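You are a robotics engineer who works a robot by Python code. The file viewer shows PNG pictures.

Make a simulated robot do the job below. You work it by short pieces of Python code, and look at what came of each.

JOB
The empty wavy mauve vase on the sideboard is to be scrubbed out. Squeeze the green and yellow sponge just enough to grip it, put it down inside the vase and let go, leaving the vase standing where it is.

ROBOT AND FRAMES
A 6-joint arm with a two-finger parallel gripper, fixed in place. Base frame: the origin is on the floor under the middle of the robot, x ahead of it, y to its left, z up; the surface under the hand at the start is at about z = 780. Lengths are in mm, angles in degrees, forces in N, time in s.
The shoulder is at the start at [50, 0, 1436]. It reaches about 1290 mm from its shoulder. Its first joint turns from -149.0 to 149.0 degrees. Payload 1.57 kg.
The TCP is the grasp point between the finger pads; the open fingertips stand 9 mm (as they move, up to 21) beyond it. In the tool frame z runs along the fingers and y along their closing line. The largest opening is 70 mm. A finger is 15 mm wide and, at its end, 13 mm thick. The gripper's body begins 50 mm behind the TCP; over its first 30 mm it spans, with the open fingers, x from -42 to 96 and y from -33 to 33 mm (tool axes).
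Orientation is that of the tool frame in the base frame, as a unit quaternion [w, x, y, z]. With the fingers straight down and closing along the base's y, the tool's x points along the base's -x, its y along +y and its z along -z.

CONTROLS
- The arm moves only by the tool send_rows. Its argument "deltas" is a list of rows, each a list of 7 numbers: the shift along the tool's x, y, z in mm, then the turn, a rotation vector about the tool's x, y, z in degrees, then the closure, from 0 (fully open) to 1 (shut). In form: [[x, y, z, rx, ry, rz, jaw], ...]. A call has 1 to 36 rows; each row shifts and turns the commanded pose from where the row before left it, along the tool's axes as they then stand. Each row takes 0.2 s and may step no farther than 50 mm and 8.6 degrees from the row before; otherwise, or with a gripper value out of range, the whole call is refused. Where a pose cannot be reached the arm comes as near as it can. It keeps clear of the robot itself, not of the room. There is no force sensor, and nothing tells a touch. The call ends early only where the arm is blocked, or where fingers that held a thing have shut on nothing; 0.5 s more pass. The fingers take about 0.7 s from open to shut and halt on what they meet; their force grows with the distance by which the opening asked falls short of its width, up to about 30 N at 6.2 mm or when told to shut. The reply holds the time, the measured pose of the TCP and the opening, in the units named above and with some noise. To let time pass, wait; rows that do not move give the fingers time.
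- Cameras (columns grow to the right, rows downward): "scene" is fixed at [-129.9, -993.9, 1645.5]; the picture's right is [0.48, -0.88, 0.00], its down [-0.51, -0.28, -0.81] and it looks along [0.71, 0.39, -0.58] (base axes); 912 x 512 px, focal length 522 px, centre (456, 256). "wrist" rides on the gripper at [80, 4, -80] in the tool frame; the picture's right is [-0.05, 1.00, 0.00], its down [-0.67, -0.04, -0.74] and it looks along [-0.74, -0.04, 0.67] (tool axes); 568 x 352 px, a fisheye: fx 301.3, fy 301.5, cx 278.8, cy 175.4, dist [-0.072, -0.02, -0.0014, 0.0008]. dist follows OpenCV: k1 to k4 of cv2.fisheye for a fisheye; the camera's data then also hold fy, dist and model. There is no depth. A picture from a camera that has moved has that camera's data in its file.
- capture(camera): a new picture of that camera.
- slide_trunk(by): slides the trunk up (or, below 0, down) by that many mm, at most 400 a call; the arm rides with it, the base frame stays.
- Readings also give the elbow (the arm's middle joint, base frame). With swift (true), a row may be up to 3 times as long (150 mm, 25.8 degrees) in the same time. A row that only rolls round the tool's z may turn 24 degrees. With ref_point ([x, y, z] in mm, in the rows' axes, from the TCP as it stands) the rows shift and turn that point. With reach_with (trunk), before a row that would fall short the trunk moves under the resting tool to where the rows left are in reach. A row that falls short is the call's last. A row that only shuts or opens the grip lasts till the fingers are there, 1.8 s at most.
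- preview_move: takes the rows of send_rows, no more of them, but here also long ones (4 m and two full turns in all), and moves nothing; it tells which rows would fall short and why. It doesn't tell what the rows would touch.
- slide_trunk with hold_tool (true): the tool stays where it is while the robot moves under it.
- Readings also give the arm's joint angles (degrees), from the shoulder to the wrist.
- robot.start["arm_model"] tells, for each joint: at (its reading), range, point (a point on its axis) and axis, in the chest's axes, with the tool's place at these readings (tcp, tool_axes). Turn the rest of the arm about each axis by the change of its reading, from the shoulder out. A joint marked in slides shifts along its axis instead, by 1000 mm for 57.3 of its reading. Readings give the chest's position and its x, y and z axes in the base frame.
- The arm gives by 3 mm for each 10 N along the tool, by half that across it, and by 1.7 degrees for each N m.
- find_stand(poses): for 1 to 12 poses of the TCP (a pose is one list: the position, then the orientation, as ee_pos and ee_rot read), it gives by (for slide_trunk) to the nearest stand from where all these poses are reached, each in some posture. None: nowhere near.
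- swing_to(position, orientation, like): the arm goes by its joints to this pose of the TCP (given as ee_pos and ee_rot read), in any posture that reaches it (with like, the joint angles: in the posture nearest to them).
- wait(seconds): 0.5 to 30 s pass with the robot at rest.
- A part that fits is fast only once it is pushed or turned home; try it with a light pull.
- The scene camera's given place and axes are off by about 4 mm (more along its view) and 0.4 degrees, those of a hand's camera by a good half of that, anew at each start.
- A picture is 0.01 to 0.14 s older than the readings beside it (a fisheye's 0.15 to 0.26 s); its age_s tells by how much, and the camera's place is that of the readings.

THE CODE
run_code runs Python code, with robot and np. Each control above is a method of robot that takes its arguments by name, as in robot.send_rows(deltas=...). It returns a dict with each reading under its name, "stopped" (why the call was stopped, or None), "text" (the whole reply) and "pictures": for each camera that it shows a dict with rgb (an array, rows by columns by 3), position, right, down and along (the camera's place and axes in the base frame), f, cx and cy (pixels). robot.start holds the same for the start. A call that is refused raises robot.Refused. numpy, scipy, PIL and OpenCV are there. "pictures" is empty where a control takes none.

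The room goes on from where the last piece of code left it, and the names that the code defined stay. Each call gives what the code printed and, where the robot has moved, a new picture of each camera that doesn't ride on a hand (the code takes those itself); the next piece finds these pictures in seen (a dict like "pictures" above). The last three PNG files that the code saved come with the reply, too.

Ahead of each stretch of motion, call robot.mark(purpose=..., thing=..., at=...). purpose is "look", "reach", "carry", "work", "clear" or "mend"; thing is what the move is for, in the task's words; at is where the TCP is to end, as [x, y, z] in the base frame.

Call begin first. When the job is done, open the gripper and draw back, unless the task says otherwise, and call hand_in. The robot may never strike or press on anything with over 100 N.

Request:
begin()

```text
The code runs in /workdir/runs/start0.
time_s: 0.0
ee_pos: [693.4, -310.3, 1250.3]
ee_rot: [0.001, 0.0, 1.0, 0.0]
width: 69.6
joint angles: [25.7, 0.0, 6.8, 6.6, 0.0, -90.0, -25.8]
elbow: [603.8, -266.3, 1437.1]
trunk travel left (down, up): [-931.0, 39.0]
chest position: [0.5, 0.9, 1435.7]
chest axes: [[1.0, 0.0, 0.0001], [0.0, 1.0, 0.0], [-0.0001, 0.0, 1.0]]
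at 0 s; pictures: scene
```

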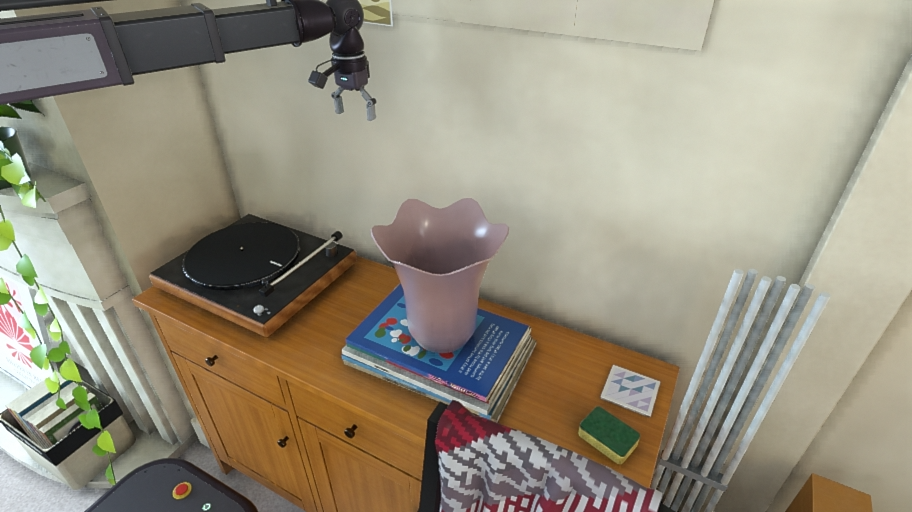

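```python
import json
from PIL import Image
s=robot.start
print({k:(v if k not in('pictures',) else None) for k,v in s.items()})
sc=robot.capture(camera='scene')['pictures']['scene']
wr=robot.capture(camera='wrist')['pictures']['wrist']
print({k:v for k,v in sc.items() if k!='rgb'})
print({k:v for k,v in wr.items() if k!='rgb'})
Image.fromarray(wr['rgb']).resize((1136,704),Image.LANCZOS).save('w.png')
im=Image.fromarray(sc['rgb'])
im.crop((330,180,560,420)).resize((1150,1200),Image.LANCZOS).save('a.png')
im.crop((550,350,700,490)).resize((1200,1120),Image.LANCZOS).save('b.png')
```

```text
{'stopped': None, 'text': 'time_s: 0.0\nee_pos: [693.4, -310.3, 1250.3]\nee_rot: [0.001, 0.0, 1.0, 0.0]\nwidth: 69.6\njoint angles: [25.7, 0.0, 6.8, 6.6, 0.0, -90.0, -25.8]\nelbow: [603.8, -266.3, 1437.1]\ntrunk travel left (down, up): [-931.0, 39.0]\nchest position: [0.5, 0.9, 1435.7]\nchest axes: [[1.0, 0.0, 0.0001], [0.0, 1.0, 0.0], [-0.0001, 0.0, 1.0]]', 'time_s': 0.0, 'ee_pos': [693.4, -310.3, 1250.3], 'ee_rot': [0.001, 0.0, 1.0, 0.0], 'width': 69.6, 'joint angles': [25.7, 0.0, 6.8, 6.6, 0.0, -90.0, -25.8], 'elbow': [603.8, -266.3, 1437.1], 'trunk travel left (down, up)': [-931.0, 39.0], 'chest position': [0.5, 0.9, 1435.7], 'chest axes': [[1.0, 0.0, 0.0001], [0.0, 1.0, 0.0], [-0.0001, 0.0, 1.0]], 'pictures': None, 'arm_model': {'at': [25.75, 0.01, 6.84, 6.57, 0.0, -90.0, -25.75], 'range': [[-147.0, 147.0], [0.0, 0.0], [0.0, 18.0], [0.0, 18.0], [-164.0, 164.0], [-115.0, 115.0], [-172.0, 172.0]], 'point': [[50.1, 0.0, -109.8], [50.1, 0.0, 0.2], [481.8, -208.2, 0.1], [603.0, -266.7, 0.1], [603.0, -266.7, 0.1], [693.1, -310.1, 0.1], [693.1, -310.1, -64.9]], 'axis': [[-0.0001, 0.0, -1.0], [0.0, 0.0, 0.0], [0.9007, -0.4344, 0.0], [0.9007, -0.4344, 0.0], [0.9007, -0.4344, 0.0], [-0.4344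, -0.9007, 0.0001], [-0.0001, -0.0001, -1.0]], 'slides': [False, False, True, True, False, False, False], 'tcp': [693.1, -310.1, -186.0], 'tool_axes': [[-1.0, 0.0, 0.0001], [-0.0001, 1.0, -0.0001], [-0.0001, -0.0001, -1.0]]}}
{'position': array([-129.9, -993.9, 1645.5]), 'right': array([ 0.4764, -0.8792,  0.    ]), 'down': array([-0.5141, -0.2786, -0.8112]), 'along': array([ 0.7133,  0.3865, -0.5847]), 'f': 521.7, 'cx': 456.0, 'cy': 256.0, 'age_s': 0.101}
{'position': array([ 611.9, -305.1, 1329.9]), 'right': array([ 5.470e-02,  9.985e-01, -4.000e-04]), 'down': array([ 0.6667, -0.0362,  0.7444]), 'along': array([ 0.7432, -0.041 , -0.6678]), 'f': 301.3, 'cx': 278.8, 'cy': 175.4, 'fy': 301.5, 'dist': array([-0.072 , -0.02  , -0.0014,  0.0008]), 'model': 'fisheye', 'age_s': 0.254}
at 0 s; pictures: w.png, a.png, b.png
```

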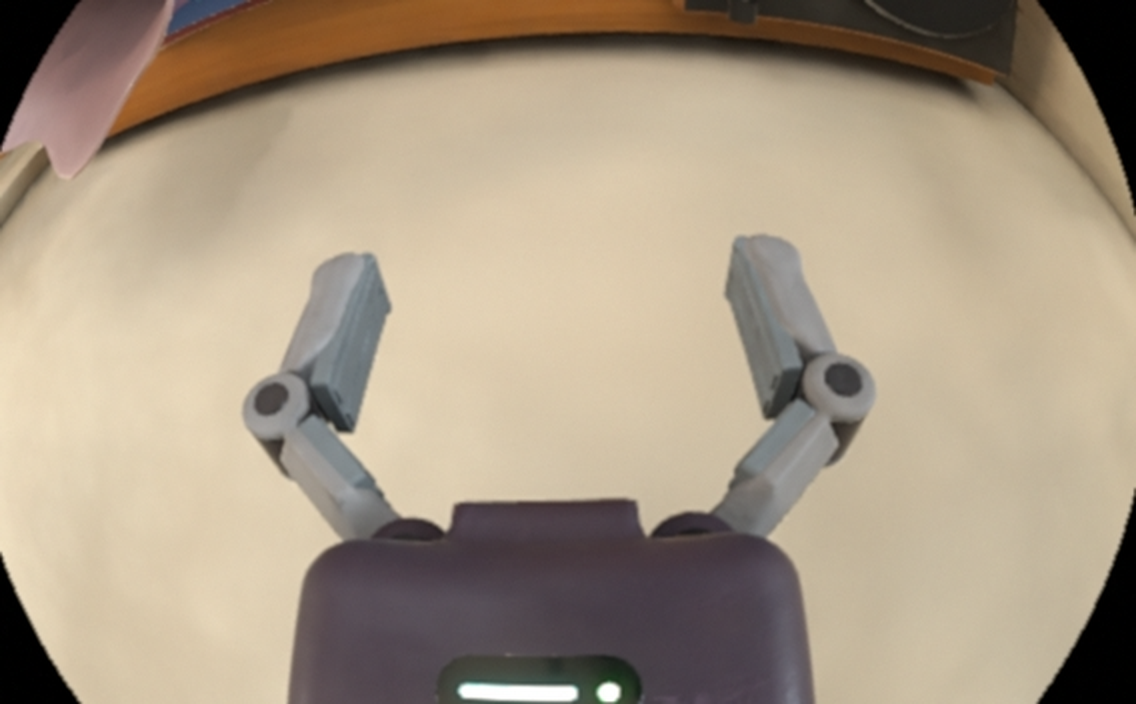

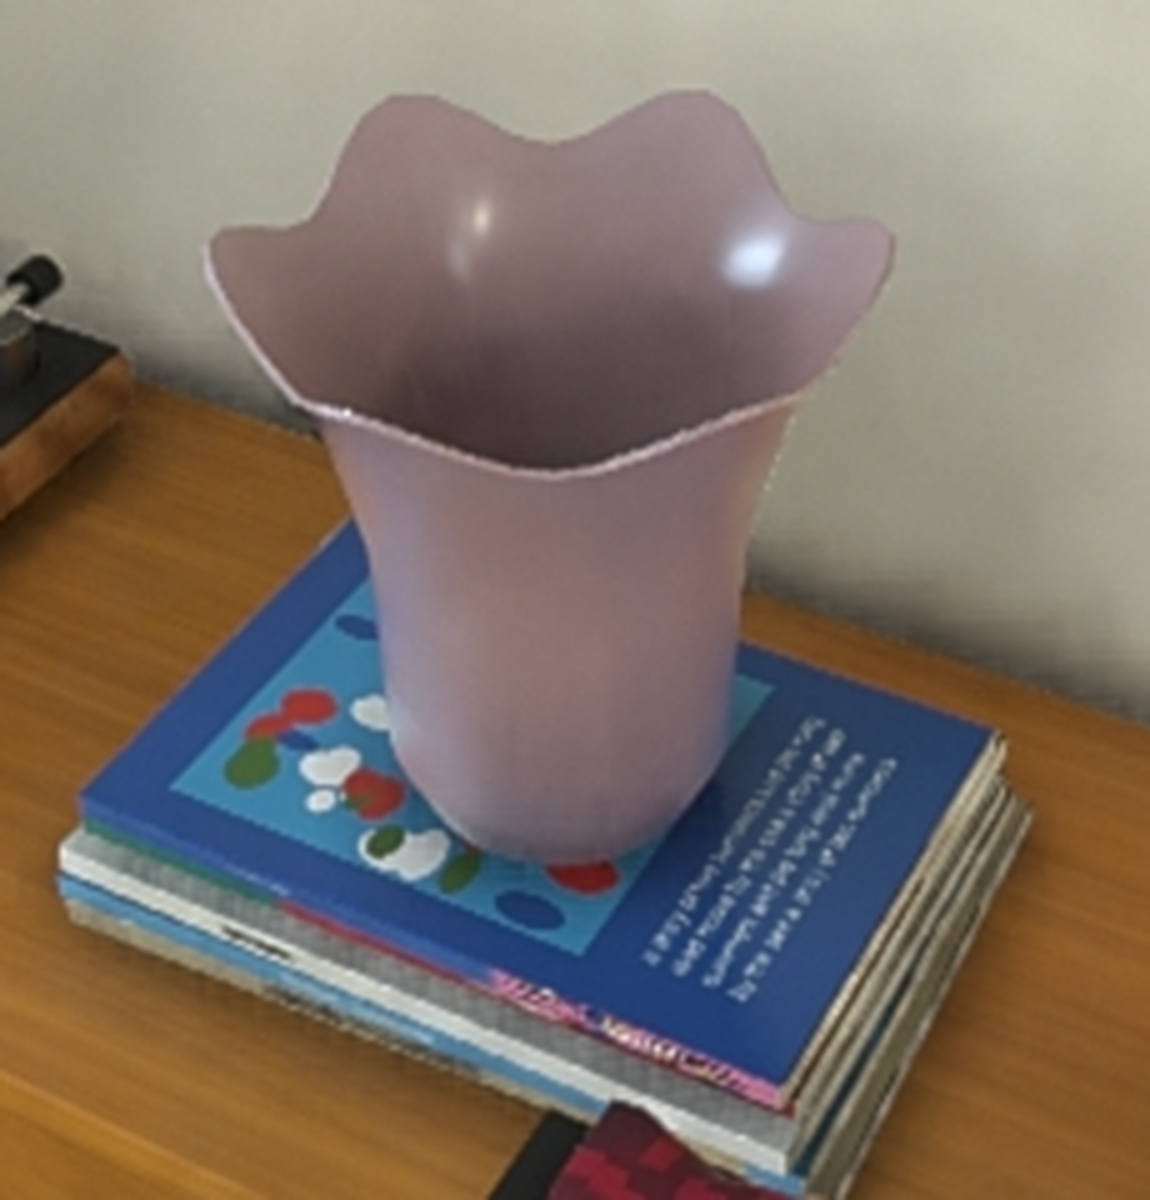

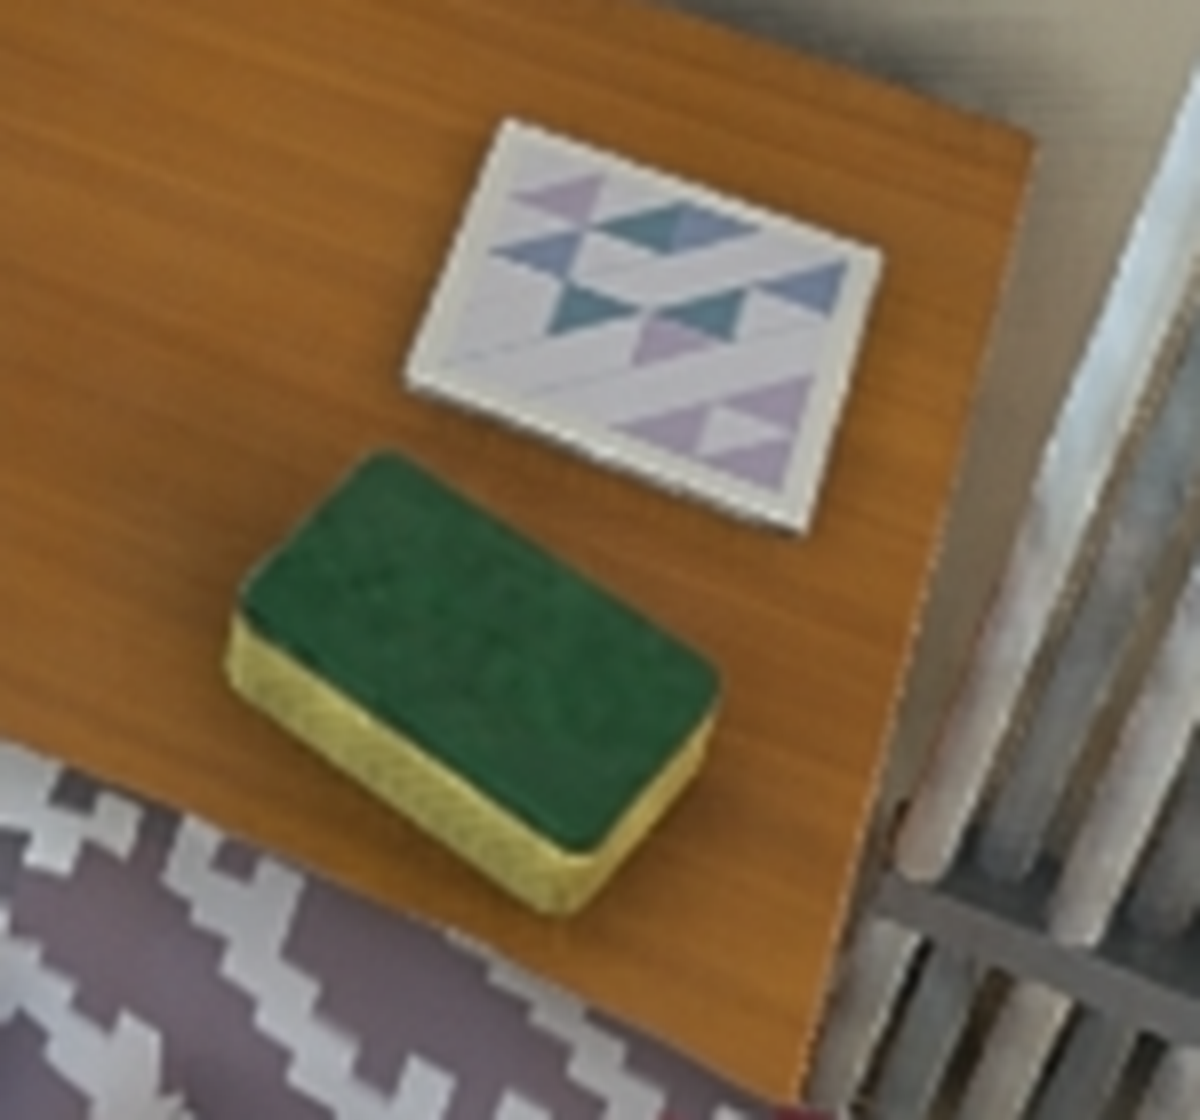

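```python
import cv2
from scipy.spatial.transform import Rotation as R
def ray(c,u,v):
    if c.get('model')=='fisheye':
        K=np.array([[c['f'],0,c['cx']],[0,c['fy'],c['cy']],[0,0,1.]])
        xd=(u-c['cx'])/c['f']; yd=(v-c['cy'])/c['fy']; td=np.hypot(xd,yd); k=c['dist']; t=td
        for _ in range(30):
            t-= (t*(1+k[0]*t**2+k[1]*t**4+k[2]*t**6+k[3]*t**8)-td)/(1+3*k[0]*t**2+5*k[1]*t**4+7*k[2]*t**6+9*k[3]*t**8)
        s=np.sin(t)/max(td,1e-9)
        d=xd*s*np.array(c['right'])+yd*s*np.array(c['down'])+np.cos(t)*np.array(c['along'])
    else:
        d=(u-c['cx'])/c['f']*np.array(c['right'])+(v-c['cy'])/c['f']*np.array(c['down'])+np.array(c['along'])
    return np.array(c['position']),d/np.linalg.norm(d)
def onz(c,u,v,z):
    p,d=ray(c,u,v); return p+d*(z-p[2])/d[2]
def proj(c,P):
    P=np.atleast_2d(P)-c['position']
    x,y,z=P@c['right'],P@c['down'],P@c['along']
    if c.get('model')=='fisheye':
        r=np.hypot(x,y); t=np.arctan2(r,z); k=c['dist']
        td=t*(1+k[0]*t**2+k[1]*t**4+k[2]*t**6+k[3]*t**8)
        return np.stack([c['cx']+c['f']*td*x/r,c['cy']+c['fy']*td*y/r],1)
    return np.stack([c['cx']+c['f']*x/z,c['cy']+c['f']*y/z],1)
def tri(*obs):
    A=np.zeros((3,3));b=np.zeros(3)
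    for c,u,v in obs:
        p,d=ray(c,u,v);M=np.eye(3)-np.outer(d,d);A+=M;b+=M@p
    X=np.linalg.solve(A,b)
    return X,[round(float(np.linalg.norm(np.cross(X-ray(c,u,v)[0],ray(c,u,v)[1]))),1) for c,u,v in obs]
np.set_printoptions(precision=1,suppress=True)
B=lambda x,y:(550+x/8-.5,350+y/8-.5)
A_=lambda x,y:(330+x/5-.5,180+y/5-.5)
for z in (805,810,815):
    T=np.array([onz(sc,*B(*p),z) for p in [(385,440),(735,675),(580,870),(225,600)]])
    print(z,T,T.mean(0),[np.linalg.norm(T[i]-T[i-1]) for i in range(4)])
print('bottom',[onz(sc,*B(*p),780) for p in [(222,680),(560,925)]])
print('card',[onz(sc,*B(*p),783) for p in [(507,118),(885,252),(805,533),(403,382)]])
print('board',[onz(sc,*p,780) for p in [(678,367),(651,487),(133,298),(430,440),(380,262)]])
print('mags bottom',[onz(sc,*A_(*p),780) for p in [(70,920),(1030,830)]])
for z in (820,830,840):
  print('mags top',[onz(sc,*A_(*p),z) for p in [(80,800),(780,1090),(1000,735)]])
for z in (1000,1030,1060):
  T=np.array([onz(sc,*A_(*p),z) for p in [(210,245),(405,95),(700,92),(893,235),(790,398),(310,408),(550,472)]]);print(z,T)
print(robot.preview_move(deltas=[[0,0,300,0,0,0,0]])['text'])
print(robot.preview_move(deltas=[[150,-500,0,0,0,0,0],[0,0,30,0,0,0,0],[0,0,30,0,0,0,0]])['text'])
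```

```text
805 [[  587.6  -923.3   805. ]
 [  560.3 -1014.3   805. ]
 [  492.2  -995.1   805. ]
 [  523.6  -903.    805. ]] [ 541.  -958.9  805. ] [np.float64(67.17699738767958), np.float64(95.0151933558712), np.float64(70.74296933979016), np.float64(97.24569838526784)]
810 [[  583.4  -923.7   810. ]
 [  556.2 -1014.2   810. ]
 [  488.5  -995.1   810. ]
 [  519.7  -903.6   810. ]] [ 537.  -959.1  810. ] [np.float64(66.77737218013829), np.float64(94.44996317528893), np.float64(70.32213073574631), np.float64(96.66719928719952)]
815 [[  579.1  -924.1   815. ]
 [  552.1 -1014.    815. ]
 [  484.8  -995.1   815. ]
 [  515.8  -904.1   815. ]] [ 533.  -959.3  815. ] [np.float64(66.37774697259695), np.float64(93.88473299470672), np.float64(69.90129213170236), np.float64(96.08870018913147)]
bottom [array([ 520.7, -906.7,  780. ]), array([ 494.6, -994.6,  780. ])]
card [array([ 729. , -920.2,  783. ]), array([  729.8, -1020.8,   783. ]), array([  628.2, -1021. ,   783. ]), array([ 626.6, -920.3,  783. ])]
board [array([  792. , -1047.5,   780. ]), array([  478.7, -1053.9,   780. ]), array([372. , 215.7, 780. ]), array([ 375.2, -663.9,  780. ]), array([ 799.6, -248.8,  780. ])]
mags bottom [array([ 451. , -396.8,  780. ]), array([ 704.3, -749.1,  780. ])]
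mags top [array([ 482.5, -383.8,  820. ]), array([ 486.4, -725.9,  820. ]), array([ 715.4, -726.4,  820. ])]
mags top [array([ 475.1, -391.1,  830. ]), array([ 478.9, -729.2,  830. ]), array([ 705.1, -729.6,  830. ])]
mags top [array([ 467.7, -398.5,  840. ]), array([ 471.5, -732.4,  840. ]), array([ 694.9, -732.9,  840. ])]
1000 [[ 660.1 -346.4 1000. ]
 [ 819.4 -350.2 1000. ]
 [ 892.3 -478.4 1000. ]
 [ 816.4 -617.2 1000. ]
 [ 679.3 -630.6 1000. ]
 [ 577.4 -457.5 1000. ]
 [ 587.3 -567.4 1000. ]]
1030 [[ 623.4 -376.5 1030. ]
 [ 775.3 -380.1 1030. ]
 [ 844.8 -502.4 1030. ]
 [ 772.4 -634.7 1030. ]
 [ 641.7 -647.5 1030. ]
 [ 544.5 -482.4 1030. ]
 [ 554.  -587.2 1030. ]]
1060 [[ 586.6 -406.6 1060. ]
 [ 731.2 -410.1 1060. ]
 [ 797.3 -526.3 1060. ]
 [ 728.5 -652.2 1060. ]
 [ 604.1 -664.4 1060. ]
 [ 511.7 -507.3 1060. ]
 [ 520.7 -607.  1060. ]]
would fall short: row 1 (row 1: the arm can't take that pose from this posture; short by 299.0 mm and 0.0 degrees; the last pose is in reach with the trunk moved by -300.0 mm; with reach_with the robot looks for a place from which the rows are in reach)
would fall short: row 2, 3 (row 2: the arm can't take that pose from this posture; short by 30.0 mm and 0.0 degrees; no clear posture reaches the last pose from here; with reach_with the robot looks for a place from which the rows are in reach)
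at 0 s; pictures: scene
```

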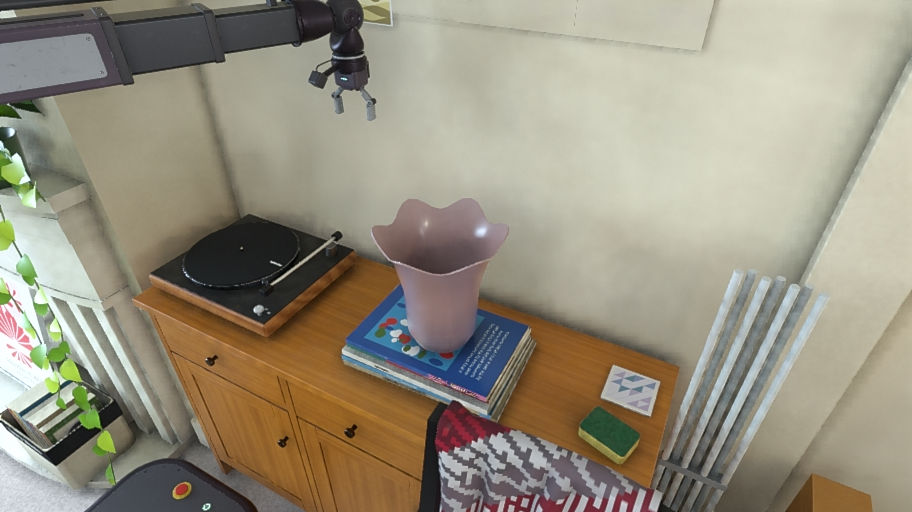

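```python
ims=[robot.capture(camera='scene')['pictures']['scene']['rgb'].astype(float) for _ in range(8)]
S0=np.mean(ims,0).astype(np.uint8); im=Image.fromarray(S0)
im.crop((390,360,720,512)).resize((1650,760),Image.LANCZOS).save('a.png')
Image.fromarray((255*(S0/255.)**0.6).astype(np.uint8)).crop((0,0,420,140)).resize((1680,560),Image.LANCZOS).save('b.png')
Image.fromarray((255*(S0/255.)**0.6).astype(np.uint8)).crop((260,0,400,130)).resize((1120,1040),Image.LANCZOS).save('c.png')
print(proj(sc,[[693.4,-310.3,1250.3],[693.4,-310.3,1436],[603.8,-266.3,1437.1],[482,-208,1436],[300,-120,1436]]))
```

```text
[[355.4 114.7]
 [344.2  18.3]
 [292.6  24.6]
 [214.4  36.1]
 [ 72.7  55.6]]
at 0 s; pictures: a.png, b.png, c.png
```

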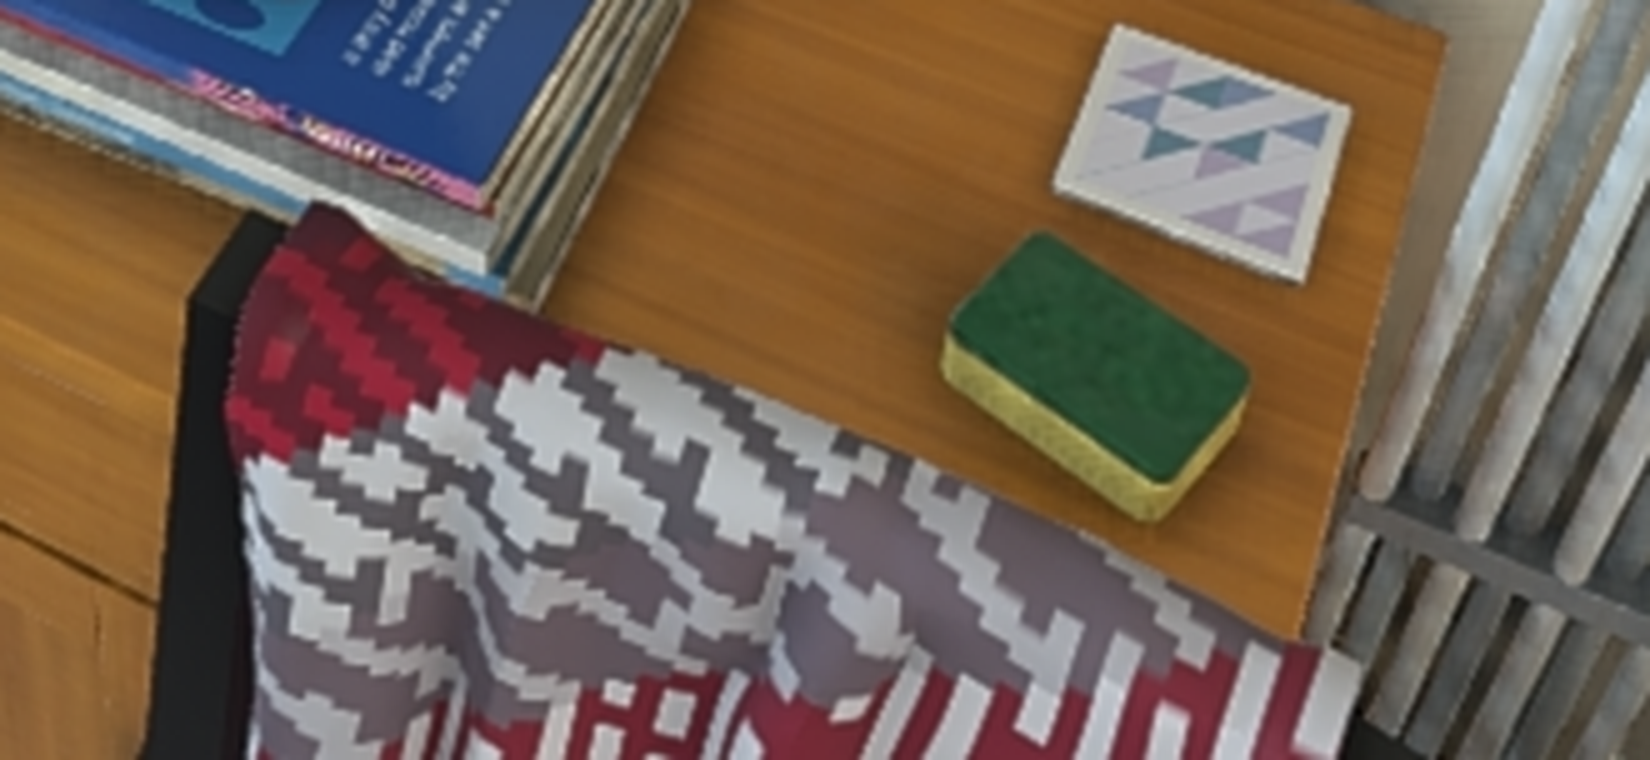

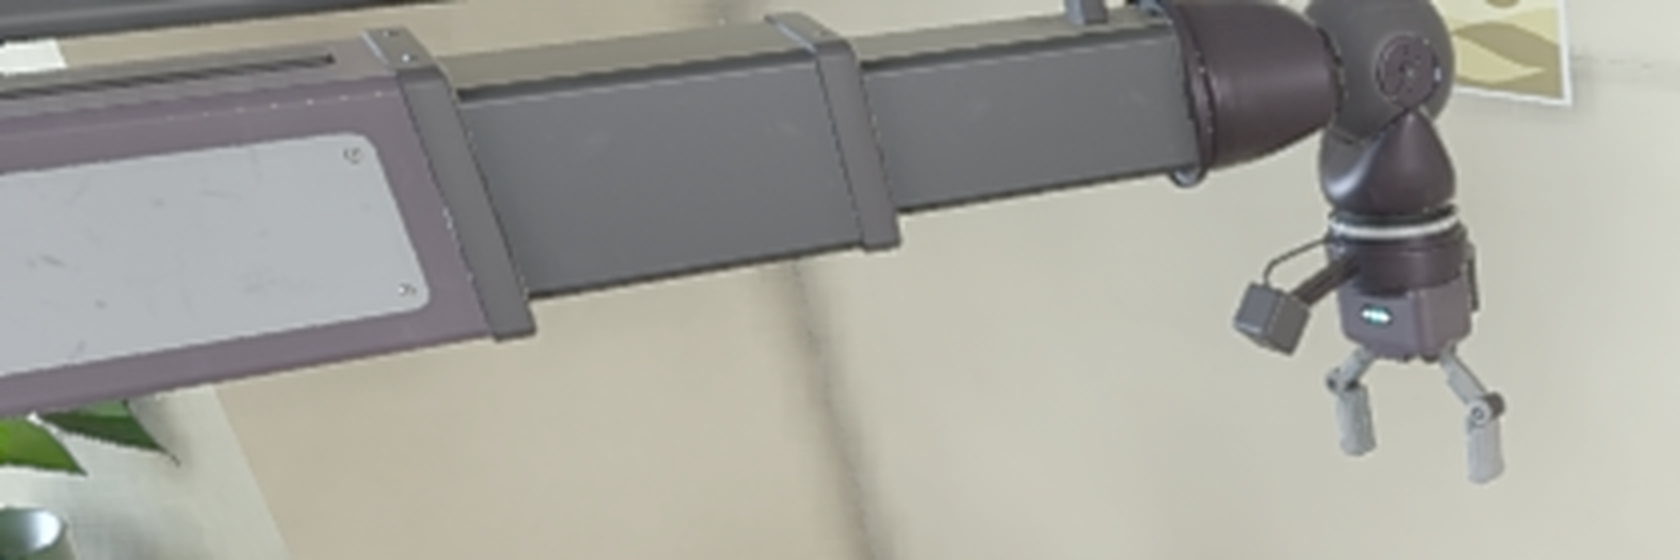

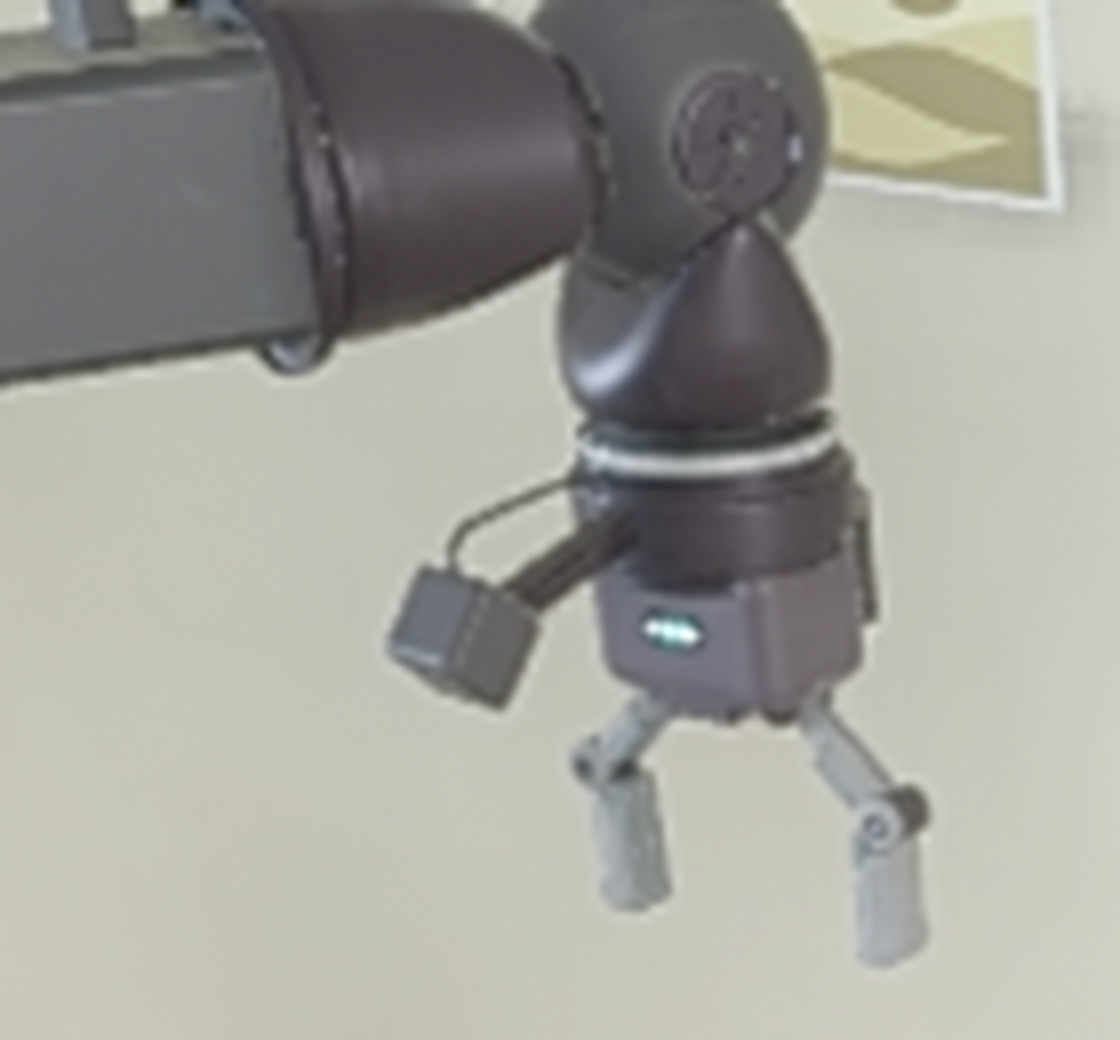

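```python
for p in [(210,245),(405,95),(700,92),(893,235)]:
    print(p,tri((sc,*A_(*p)),(wr,33.5,88.5)),tri((sc,*A_(*p)),(wr,2,75)))
# arm section
ax=np.array([0.9007,-0.4344,0]);side=np.array([-0.4344,-0.9007,0]);sh=np.array([50,0,1436])
def onplane(c,u,v,P0,n):
    p,d=ray(c,u,v);return p+d*((P0-p)@n)/(d@n)
for name,pts in dict(outer=[(533,330),(440,70),(400,28)],mid=[(900,243),(850,45),(795,14)],inner=[(1190,170),(1178,28)]).items():
    for hw in (30,40,50,60):
        o=[]
        for i,(x,y) in enumerate(pts):
            X=onplane(sc,x/4-.5,y/4-.5,sh+side*hw*(1 if i<2 else -1),side)-sh
            o.append((round(X@ax),round(X[2])))
        print(name,hw,o)
C_=lambda x,y:(390+x/5-.5,360+y/5-.5)
for z in (850,900,950,1000):
    print(z,[onz(sc,*C_(*p),z) for p in [(190,297),(250,210),(320,200),(1360,660),(1440,755)]])
print(robot.find_stand(poses=[[537,-959,795,0,0.57,0.82,0]]))
im.crop((570,398,650,470)).resize((1280,1152),Image.BICUBIC).save('a.png')
```

```text
(210, 245) (array([ 604. , -461.9, 1143.1]), [79.6, 79.6]) (array([ 575.4, -484.1, 1160. ]), [75.3, 75.3])
(405, 95) (array([ 646. , -493.5, 1154.9]), [32.9, 32.9]) (array([ 612.4, -514.7, 1174.4]), [30.2, 30.2])
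(700, 92) (array([ 690.7, -577.8, 1123.6]), [3.5, 3.5]) (array([ 643. , -600.7, 1152. ]), [5.0, 5.0])
(893, 235) (array([ 713.3, -655.4, 1065.1]), [4.7, 4.7]) (array([ 651.3, -678.9, 1105.2]), [6.6, 6.6])
outer 30 [(339, -42), (339, 50), (335, 56)]
outer 40 [(338, -39), (338, 52), (336, 54)]
outer 50 [(337, -37), (337, 54), (337, 53)]
outer 60 [(336, -34), (337, 56), (337, 51)]
mid 30 [(479, -32), (479, 43), (474, 46)]
mid 40 [(477, -29), (477, 45), (476, 45)]
mid 50 [(475, -27), (474, 47), (478, 43)]
mid 60 [(472, -24), (472, 49), (480, 42)]
inner 30 [(606, -21), (611, 35)]
inner 40 [(603, -19), (608, 37)]
inner 50 [(599, -16), (604, 39)]
inner 60 [(596, -14), (601, 41)]
850 [array([ 370.1, -664. ,  850. ]), array([ 414.4, -663.7,  850. ]), array([ 431. , -684.6,  850. ]), array([  429.7, -1065.5,   850. ]), array([  409.5, -1093.5,   850. ])]
900 [array([ 338.7, -684.7,  900. ]), array([ 380.2, -684.5,  900. ]), array([ 395.8, -704.1,  900. ]), array([  394.5, -1061. ,   900. ]), array([  375.6, -1087.2,   900. ])]
950 [array([ 307.3, -705.5,  950. ]), array([ 346. , -705.2,  950. ]), array([ 360.5, -723.5,  950. ]), array([  359.3, -1056.5,   950. ]), array([  341.7, -1080.9,   950. ])]
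1000 [array([ 275.8, -726.2, 1000. ]), array([ 311.8, -726. , 1000. ]), array([ 325.2, -742.9, 1000. ]), array([  324.2, -1052. ,  1000. ]), array([  307.8, -1074.7,  1000. ])]
{'stopped': None, 'text': 'by: None', 'by': None, 'pictures': {}}
at 0 s; pictures: scene, a.png
```

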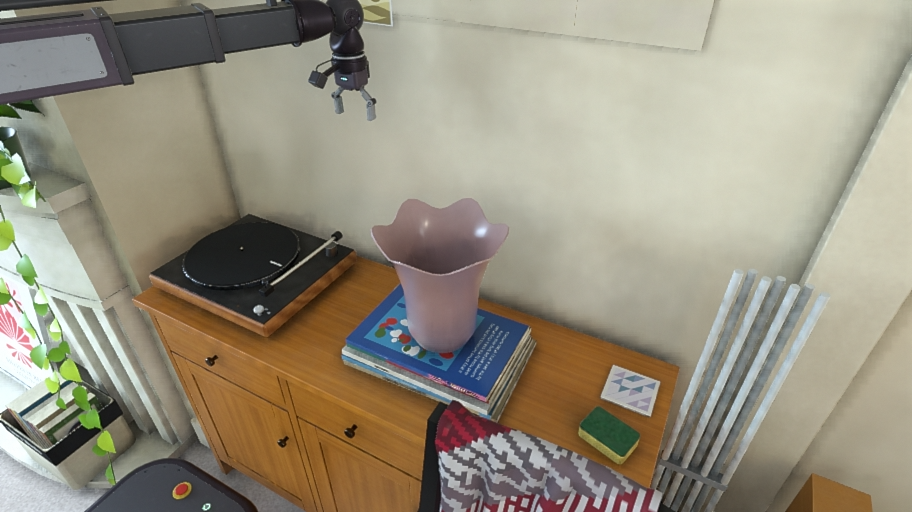

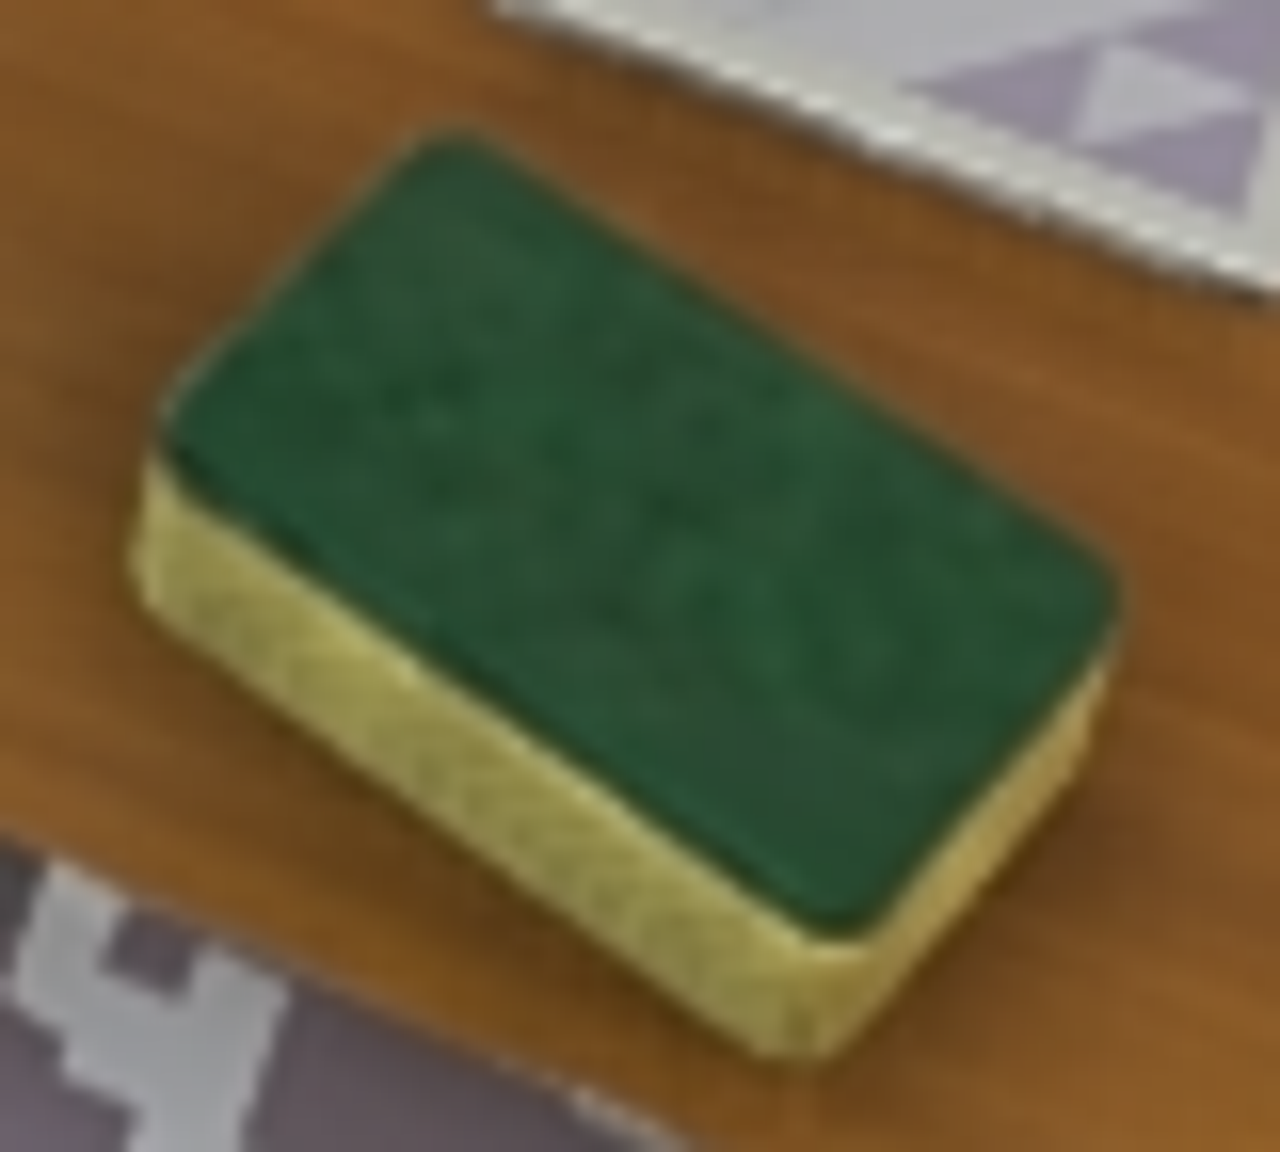

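```python
from scipy.optimize import least_squares
for z in (850.3,800.3,750.3): print(z,robot.find_stand(poses=[[537,-959,z,0,0.57,0.82,0]])['text'])
D_=lambda x,y:(570+x/16-.5,398+y/16-.5)
edges=dict(far=[(520,155),(1060,530)],right=[(1105,655),(890,915)],near=[(770,905),(200,480)],left=[(180,405),(400,160)],nearb=[(180,635),(720,1035)],rightb=[(850,1045),(1070,770)])
for zt in (808,812):
  E={k:np.array([onz(sc,*D_(*p),780 if k.endswith('b') else zt)[:2] for p in v]) for k,v in edges.items()}
  u=E['far'][1]-E['far'][0]+E['near'][0]-E['near'][1];u/=np.linalg.norm(u);n=np.array([-u[1],u[0]])
  print(zt,np.degrees(np.arctan2(u[1],u[0])),{k:(v@(n if k in('far','near','nearb') else u)) for k,v in E.items()})
rimpx=[(205,255),(225,229),(270,226),(305,220),(330,180),(355,130),(385,98),(420,94),(460,108),(500,132),(550,143),(600,130),(650,103),(695,90),(735,108),(765,165),(790,210),(830,217),(870,217),(895,240),(885,285),(855,335),(820,385),(780,402),(730,417),(660,446),(600,468),(550,474),(500,466),(430,440),(370,420),(310,408),(275,370),(235,310)]
rimpx=np.array([A_(*p) for p in rimpx])
th=np.linspace(0,2*np.pi,1440)
def rim(q,N=6):
    cx,cy,z0,r0,a,b,t0=q;w=np.cos(N*(th-t0));r=r0+a*w
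    return np.stack([cx+r*np.cos(th),cy+r*np.sin(th),z0+b*w],1)
def dcurve(px,C): return np.min(np.linalg.norm(px[:,None]-C[None],axis=2),1)
for N in (5,6,7):
  best=None
  for t0 in np.linspace(0,2*np.pi/N,6):
    f=least_squares(lambda q:np.r_[dcurve(rimpx,proj(sc,rim(q,N))),q[2]+abs(q[5])-1118],[578,-578,1105,115,8,10,t0])
    if best is None or f.cost<best.cost:best=f
  print(N,best.cost,best.x,np.degrees(best.x[6]))
  if N==6:q0=best.x
im.crop((360,190,520,360)).resize((1120,1190),Image.BICUBIC).save('a.png')
```

```text
850.3 by: None
800.3 by: None
750.3 by: None
808 -108.02989310366445 {'far': array([842.9, 843.1]), 'right': array([793.3, 794.5]), 'near': array([775.6, 775.7]), 'left': array([699.5, 697. ]), 'nearb': array([775.7, 776.7]), 'rightb': array([794. , 792.3])}
812 -108.02989310366439 {'far': array([839.8, 839.9]), 'right': array([794.2, 795.4]), 'near': array([772.8, 772.9]), 'left': array([700.9, 698.4]), 'nearb': array([775.7, 776.7]), 'rightb': array([794. , 792.3])}
5 176.98288997915432 [ 575.1 -578.  1111.7  119.7    9.     6.3   -0.1] -6.2714714583642595
6 3.6480131433073693 [ 579.5 -575.6 1105.7  120.1    8.1   12.3    1.1] 60.39103310155627
7 114.91250355375931 [ 572.6 -580.4 1109.7  119.8    9.6    8.3    0.1] 5.577576340638457
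at 0 s; pictures: scene, a.png
```

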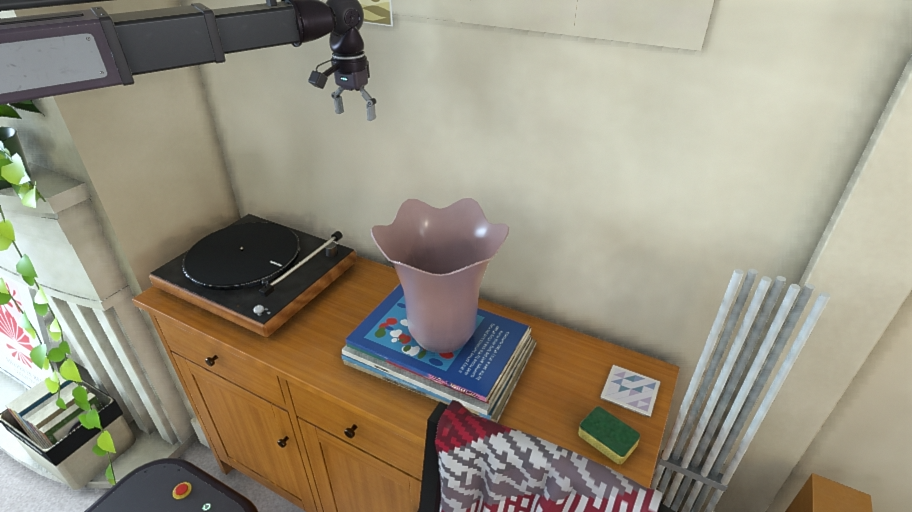

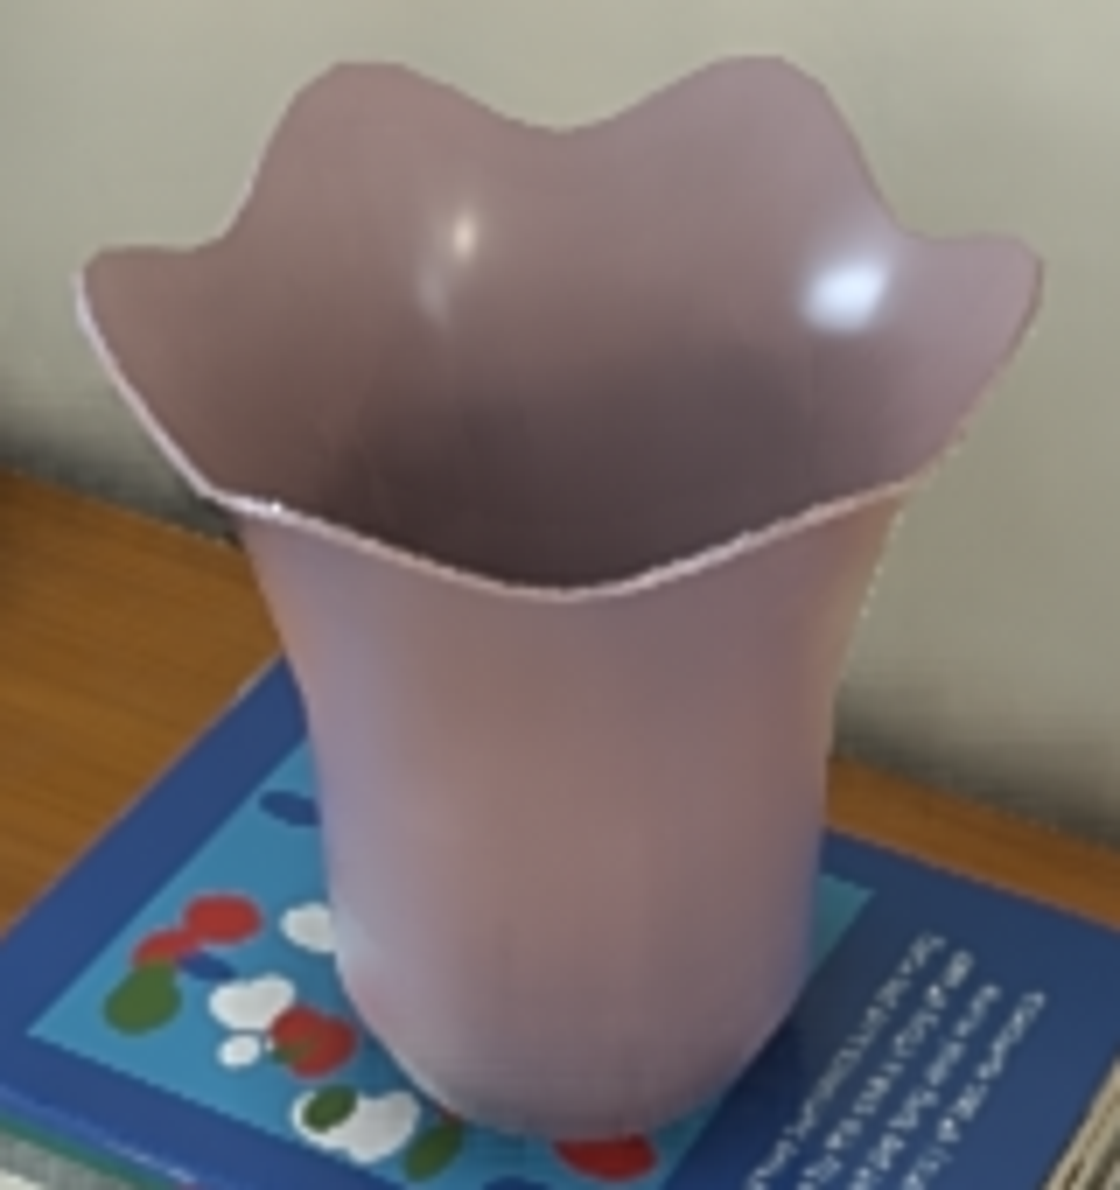

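```python
def Rq(q): return R.from_quat([q[1],q[2],q[3],q[0]])
def qR(r): x,y,z,w=r.as_quat(); return [float(w),float(x),float(y),float(z)]
def ori(az,tilt=0):
    # az: base direction of tool +x (camera side); tilt>0: fingers point toward the camera side (camera rises)
    a=np.radians(az);t=np.radians(tilt);h=np.array([np.cos(a),np.sin(a),0]);up=np.array([0,0,1.])
    x=h*np.cos(t)+up*np.sin(t);z=h*np.sin(t)-up*np.cos(t)
    return R.from_matrix(np.stack([x,np.cross(z,x),z],1))
def rows_from(p0,r0,poses):
    rows=[];p=np.array(p0,float);r=r0
    for pp,rr,j in poses:
        rows.append([*map(float,r.inv().apply(np.array(pp)-p)),*map(float,(r.inv()*rr).as_rotvec(degrees=True)),float(j)]);p=np.array(pp,float);r=rr
    return rows
P0=np.array(s['ee_pos']);R0=Rq(s['ee_rot'])
print(robot.preview_move(deltas=rows_from(P0,R0,[([537,-959,1250],ori(72),0)]))['text'])
for z in (1250,1150,1050,950,900,850,820,800,795):
    print(z,robot.find_stand(poses=[[537,-959,z,*qR(ori(72))]])['text'],robot.find_stand(poses=[[693,-310,z,*qR(ori(180))]])['text'],robot.find_stand(poses=[[580,-576,z,*qR(ori(135))]])['text'])
E_=lambda x,y:(360+x/7-.5,190+y/7-.5)
sil=[(245,540),(275,620),(303,700),(318,800),(327,900),(337,970),(365,1030),(400,1075),(450,1115),(510,1133),(570,1138),(640,1132),(700,1108),(750,1060),(790,1015),(810,960),(820,880),(827,770),(838,680),(865,600),(895,525)]
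for p in sil:
    o,d=ray(sc,*E_(*p));t=((q0[:2]-o[:2])@d[:2])/(d[:2]@d[:2]);X=o+t*d
    print(p,round(X[2]),round(np.linalg.norm(X[:2]-q0[:2]),1),[round(np.linalg.norm(onz(sc,*E_(*p),z)[:2]-q0[:2])) for z in (835,850,870)])
```

```text
would fall short: row 1 (row 1: the arm is stretched; short by 13.0 mm and 2.0 degrees; another posture of the arm reaches the last pose; with reach_with the robot looks for a place from which the rows are in reach)
1250 by: None by: 0.0 by: 0.0
1150 by: None by: -100.0 by: -100.0
1050 by: None by: -200.0 by: -200.0
950 by: None by: -300.0 by: -300.0
900 by: None by: None by: None
850 by: None by: -400.0 by: -400.0
820 by: None by: None by: None
800 by: None by: None by: None
795 by: None by: None by: None
(245, 540) 1036 90.6 [285, 266, 241]
(275, 620) 1007 84.1 [236, 218, 195]
(303, 700) 977 78.0 [190, 174, 152]
(318, 800) 938 75.9 [142, 127, 110]
(327, 900) 898 75.5 [103, 92, 82]
(337, 970) 869 74.0 [82, 77, 74]
(365, 1030) 843 66.8 [67, 67, 72]
(400, 1075) 821 56.9 [59, 64, 75]
(450, 1115) 801 41.9 [53, 63, 79]
(510, 1133) 791 23.1 [49, 62, 80]
(570, 1138) 787 4.0 [46, 61, 80]
(640, 1132) 789 18.4 [48, 61, 80]
(700, 1108) 801 37.6 [50, 61, 77]
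(750, 1060) 823 53.2 [54, 60, 71]
(790, 1015) 844 65.4 [66, 66, 71]
(810, 960) 868 71.1 [79, 74, 71]
(820, 880) 901 73.4 [104, 93, 81]
(827, 770) 945 74.5 [149, 134, 115]
(838, 680) 979 76.8 [193, 177, 155]
(865, 600) 1009 83.7 [240, 222, 198]
(895, 525) 1037 91.2 [286, 267, 242]
at 0 s; pictures: scene
```

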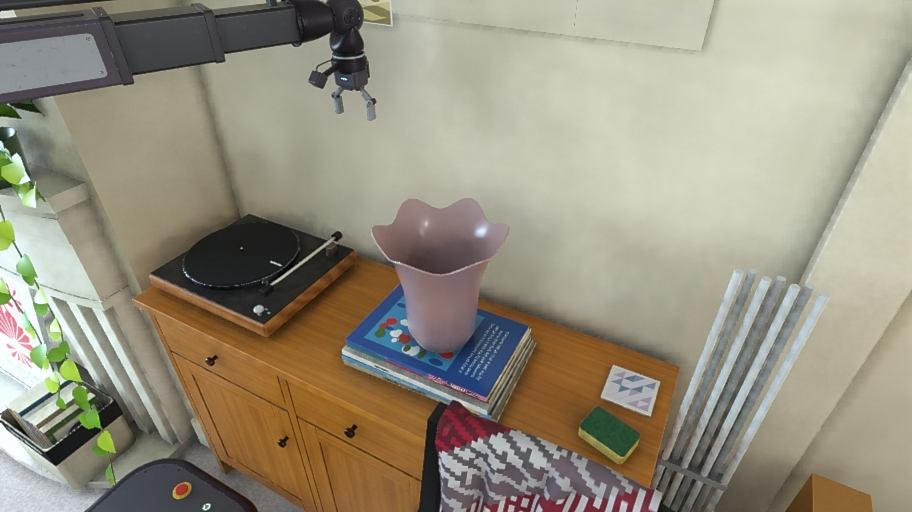

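```python
LW=186.0
cmd=dict(p=np.array([693.4,-310.3,1250.0]),r=ori(180),W=np.array([693.4,-310.3,1436.0]),az=180.,t=0.,j=0.)
def ease(n):
    v=np.minimum(np.minimum(np.arange(1,n+1),np.arange(n,0,-1)),3.);return np.cumsum(v)/v.sum()
def plan(Wxy,az,t,j=None,n=None,frm=None,ft=None,fw=None):
    c=frm or cmd; j=c['j'] if j is None else j
    W1=np.array([Wxy[0],Wxy[1],c['W'][2]])
    for k in ([n] if n else range(1,37)):
        poses=[]
        for u in ease(k):
            ut=ft(u) if ft else u; uw=fw(u) if fw else u
            r=ori(c['az']+(az-c['az'])*u,c['t']+(t-c['t'])*ut);W=c['W']+(W1-c['W'])*uw
            poses.append((W+r.apply([0,0,LW]),r,j))
        rows=np.array(rows_from(c['p'],c['r'],poses))
        if np.linalg.norm(rows[:,:3],axis=1).max()<44 and np.linalg.norm(rows[:,3:6],axis=1).max()<7.8:break
    return rows.tolist(),dict(p=poses[-1][0],r=poses[-1][1],W=W1,az=az,t=t,j=j)
def go(*a,**k):
    global cmd,last
    rows,new=plan(*a,**k);last=robot.send_rows(deltas=rows);cmd=new
    print(len(rows),'rows;',last['text'],'\ncmd',cmd['p'],'rot err',(cmd['r'].inv()*Rq(last['ee_rot'])).as_rotvec(degrees=True));return last
def trunk(by):
    global last
    last=robot.slide_trunk(by=float(by));cmd['p']=cmd['p']+[0,0,by];cmd['W']=cmd['W']+[0,0,by]
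    print(last['text'],'\ncmd',cmd['p']);return last
r1,c1=plan((650,-490),252,35);r2,c2=plan((560,-895),252,35,frm=c1)
print(len(r1),len(r2),c1['p'],c2['p'],robot.preview_move(deltas=r1+r2)['text'])
```

```text
13 12 [ 617.  -591.5 1283.6] [ 527.  -996.5 1283.6] would fall short: row 16 (row 16: the arm can't take that pose from this posture; short by 10.0 mm and 0.0 degrees; another posture of the arm reaches the last pose; with reach_with the robot looks for a place from which the rows are in reach)
at 0 s; pictures: scene
```

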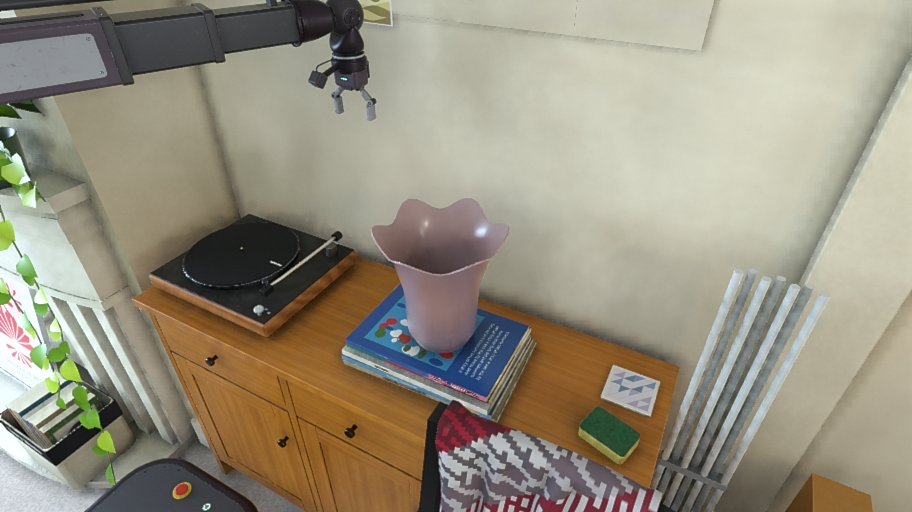

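```python
def ik(W,r):
    psi=np.arctan2(-W[1],W[0]-50);Rz=R.from_rotvec([0,0,-psi])
    M=(Rz.inv()*r*ori(180).inv()) # = Rx(j5) Ry(-(j6+90)) Rz(-j7)
    e=M.as_euler('XYZ',degrees=True)
    return np.array([np.degrees(psi),np.hypot(W[0]-50,W[1]),e[0],-e[1]-90,-e[2]])
print(ik(cmd['W'],cmd['r']),ik(c1['W'],c1['r']),ik(c2['W'],c2['r']))
for n in (12,13,14,16,20):
    r2,c2=plan((560,-895),252,35,frm=c1,n=n);print(n,robot.preview_move(deltas=r1+r2)['text'])
r3,c3=plan((537,-959),72,0);print(robot.preview_move(deltas=r3)['text'])
```

```text
[ 25.7 714.3  -0.  -90.  -25.7] [  39.2  774.7  -33.1  -78.  -107.7] [  60.3 1030.1  -27.4  -67.3 -126.7]
12 would fall short: row 16 (row 16: the arm can't take that pose from this posture; short by 10.0 mm and 0.0 degrees; another posture of the arm reaches the last pose; with reach_with the robot looks for a place from which the rows are in reach)
13 would fall short: row 16 (row 16: the arm can't take that pose from this posture; short by 10.0 mm and 0.0 degrees; another posture of the arm reaches the last pose; with reach_with the robot looks for a place from which the rows are in reach)
14 would fall short: row 16 (row 16: the arm can't take that pose from this posture; short by 11.0 mm and 0.0 degrees; another posture of the arm reaches the last pose; with reach_with the robot looks for a place from which the rows are in reach)
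16 would fall short: row 25 (row 25: the arm can't take that pose from this posture; short by 20.0 mm and 0.0 degrees; another posture of the arm reaches the last pose; with reach_with the robot looks for a place from which the rows are in reach)
20 every row is in reach
would fall short: row 14 (row 14: the arm can't take that pose from this posture; short by 11.0 mm and 2.0 degrees; another posture of the arm reaches the last pose; with reach_with the robot looks for a place from which the rows are in reach)
at 0 s; pictures: scene
```

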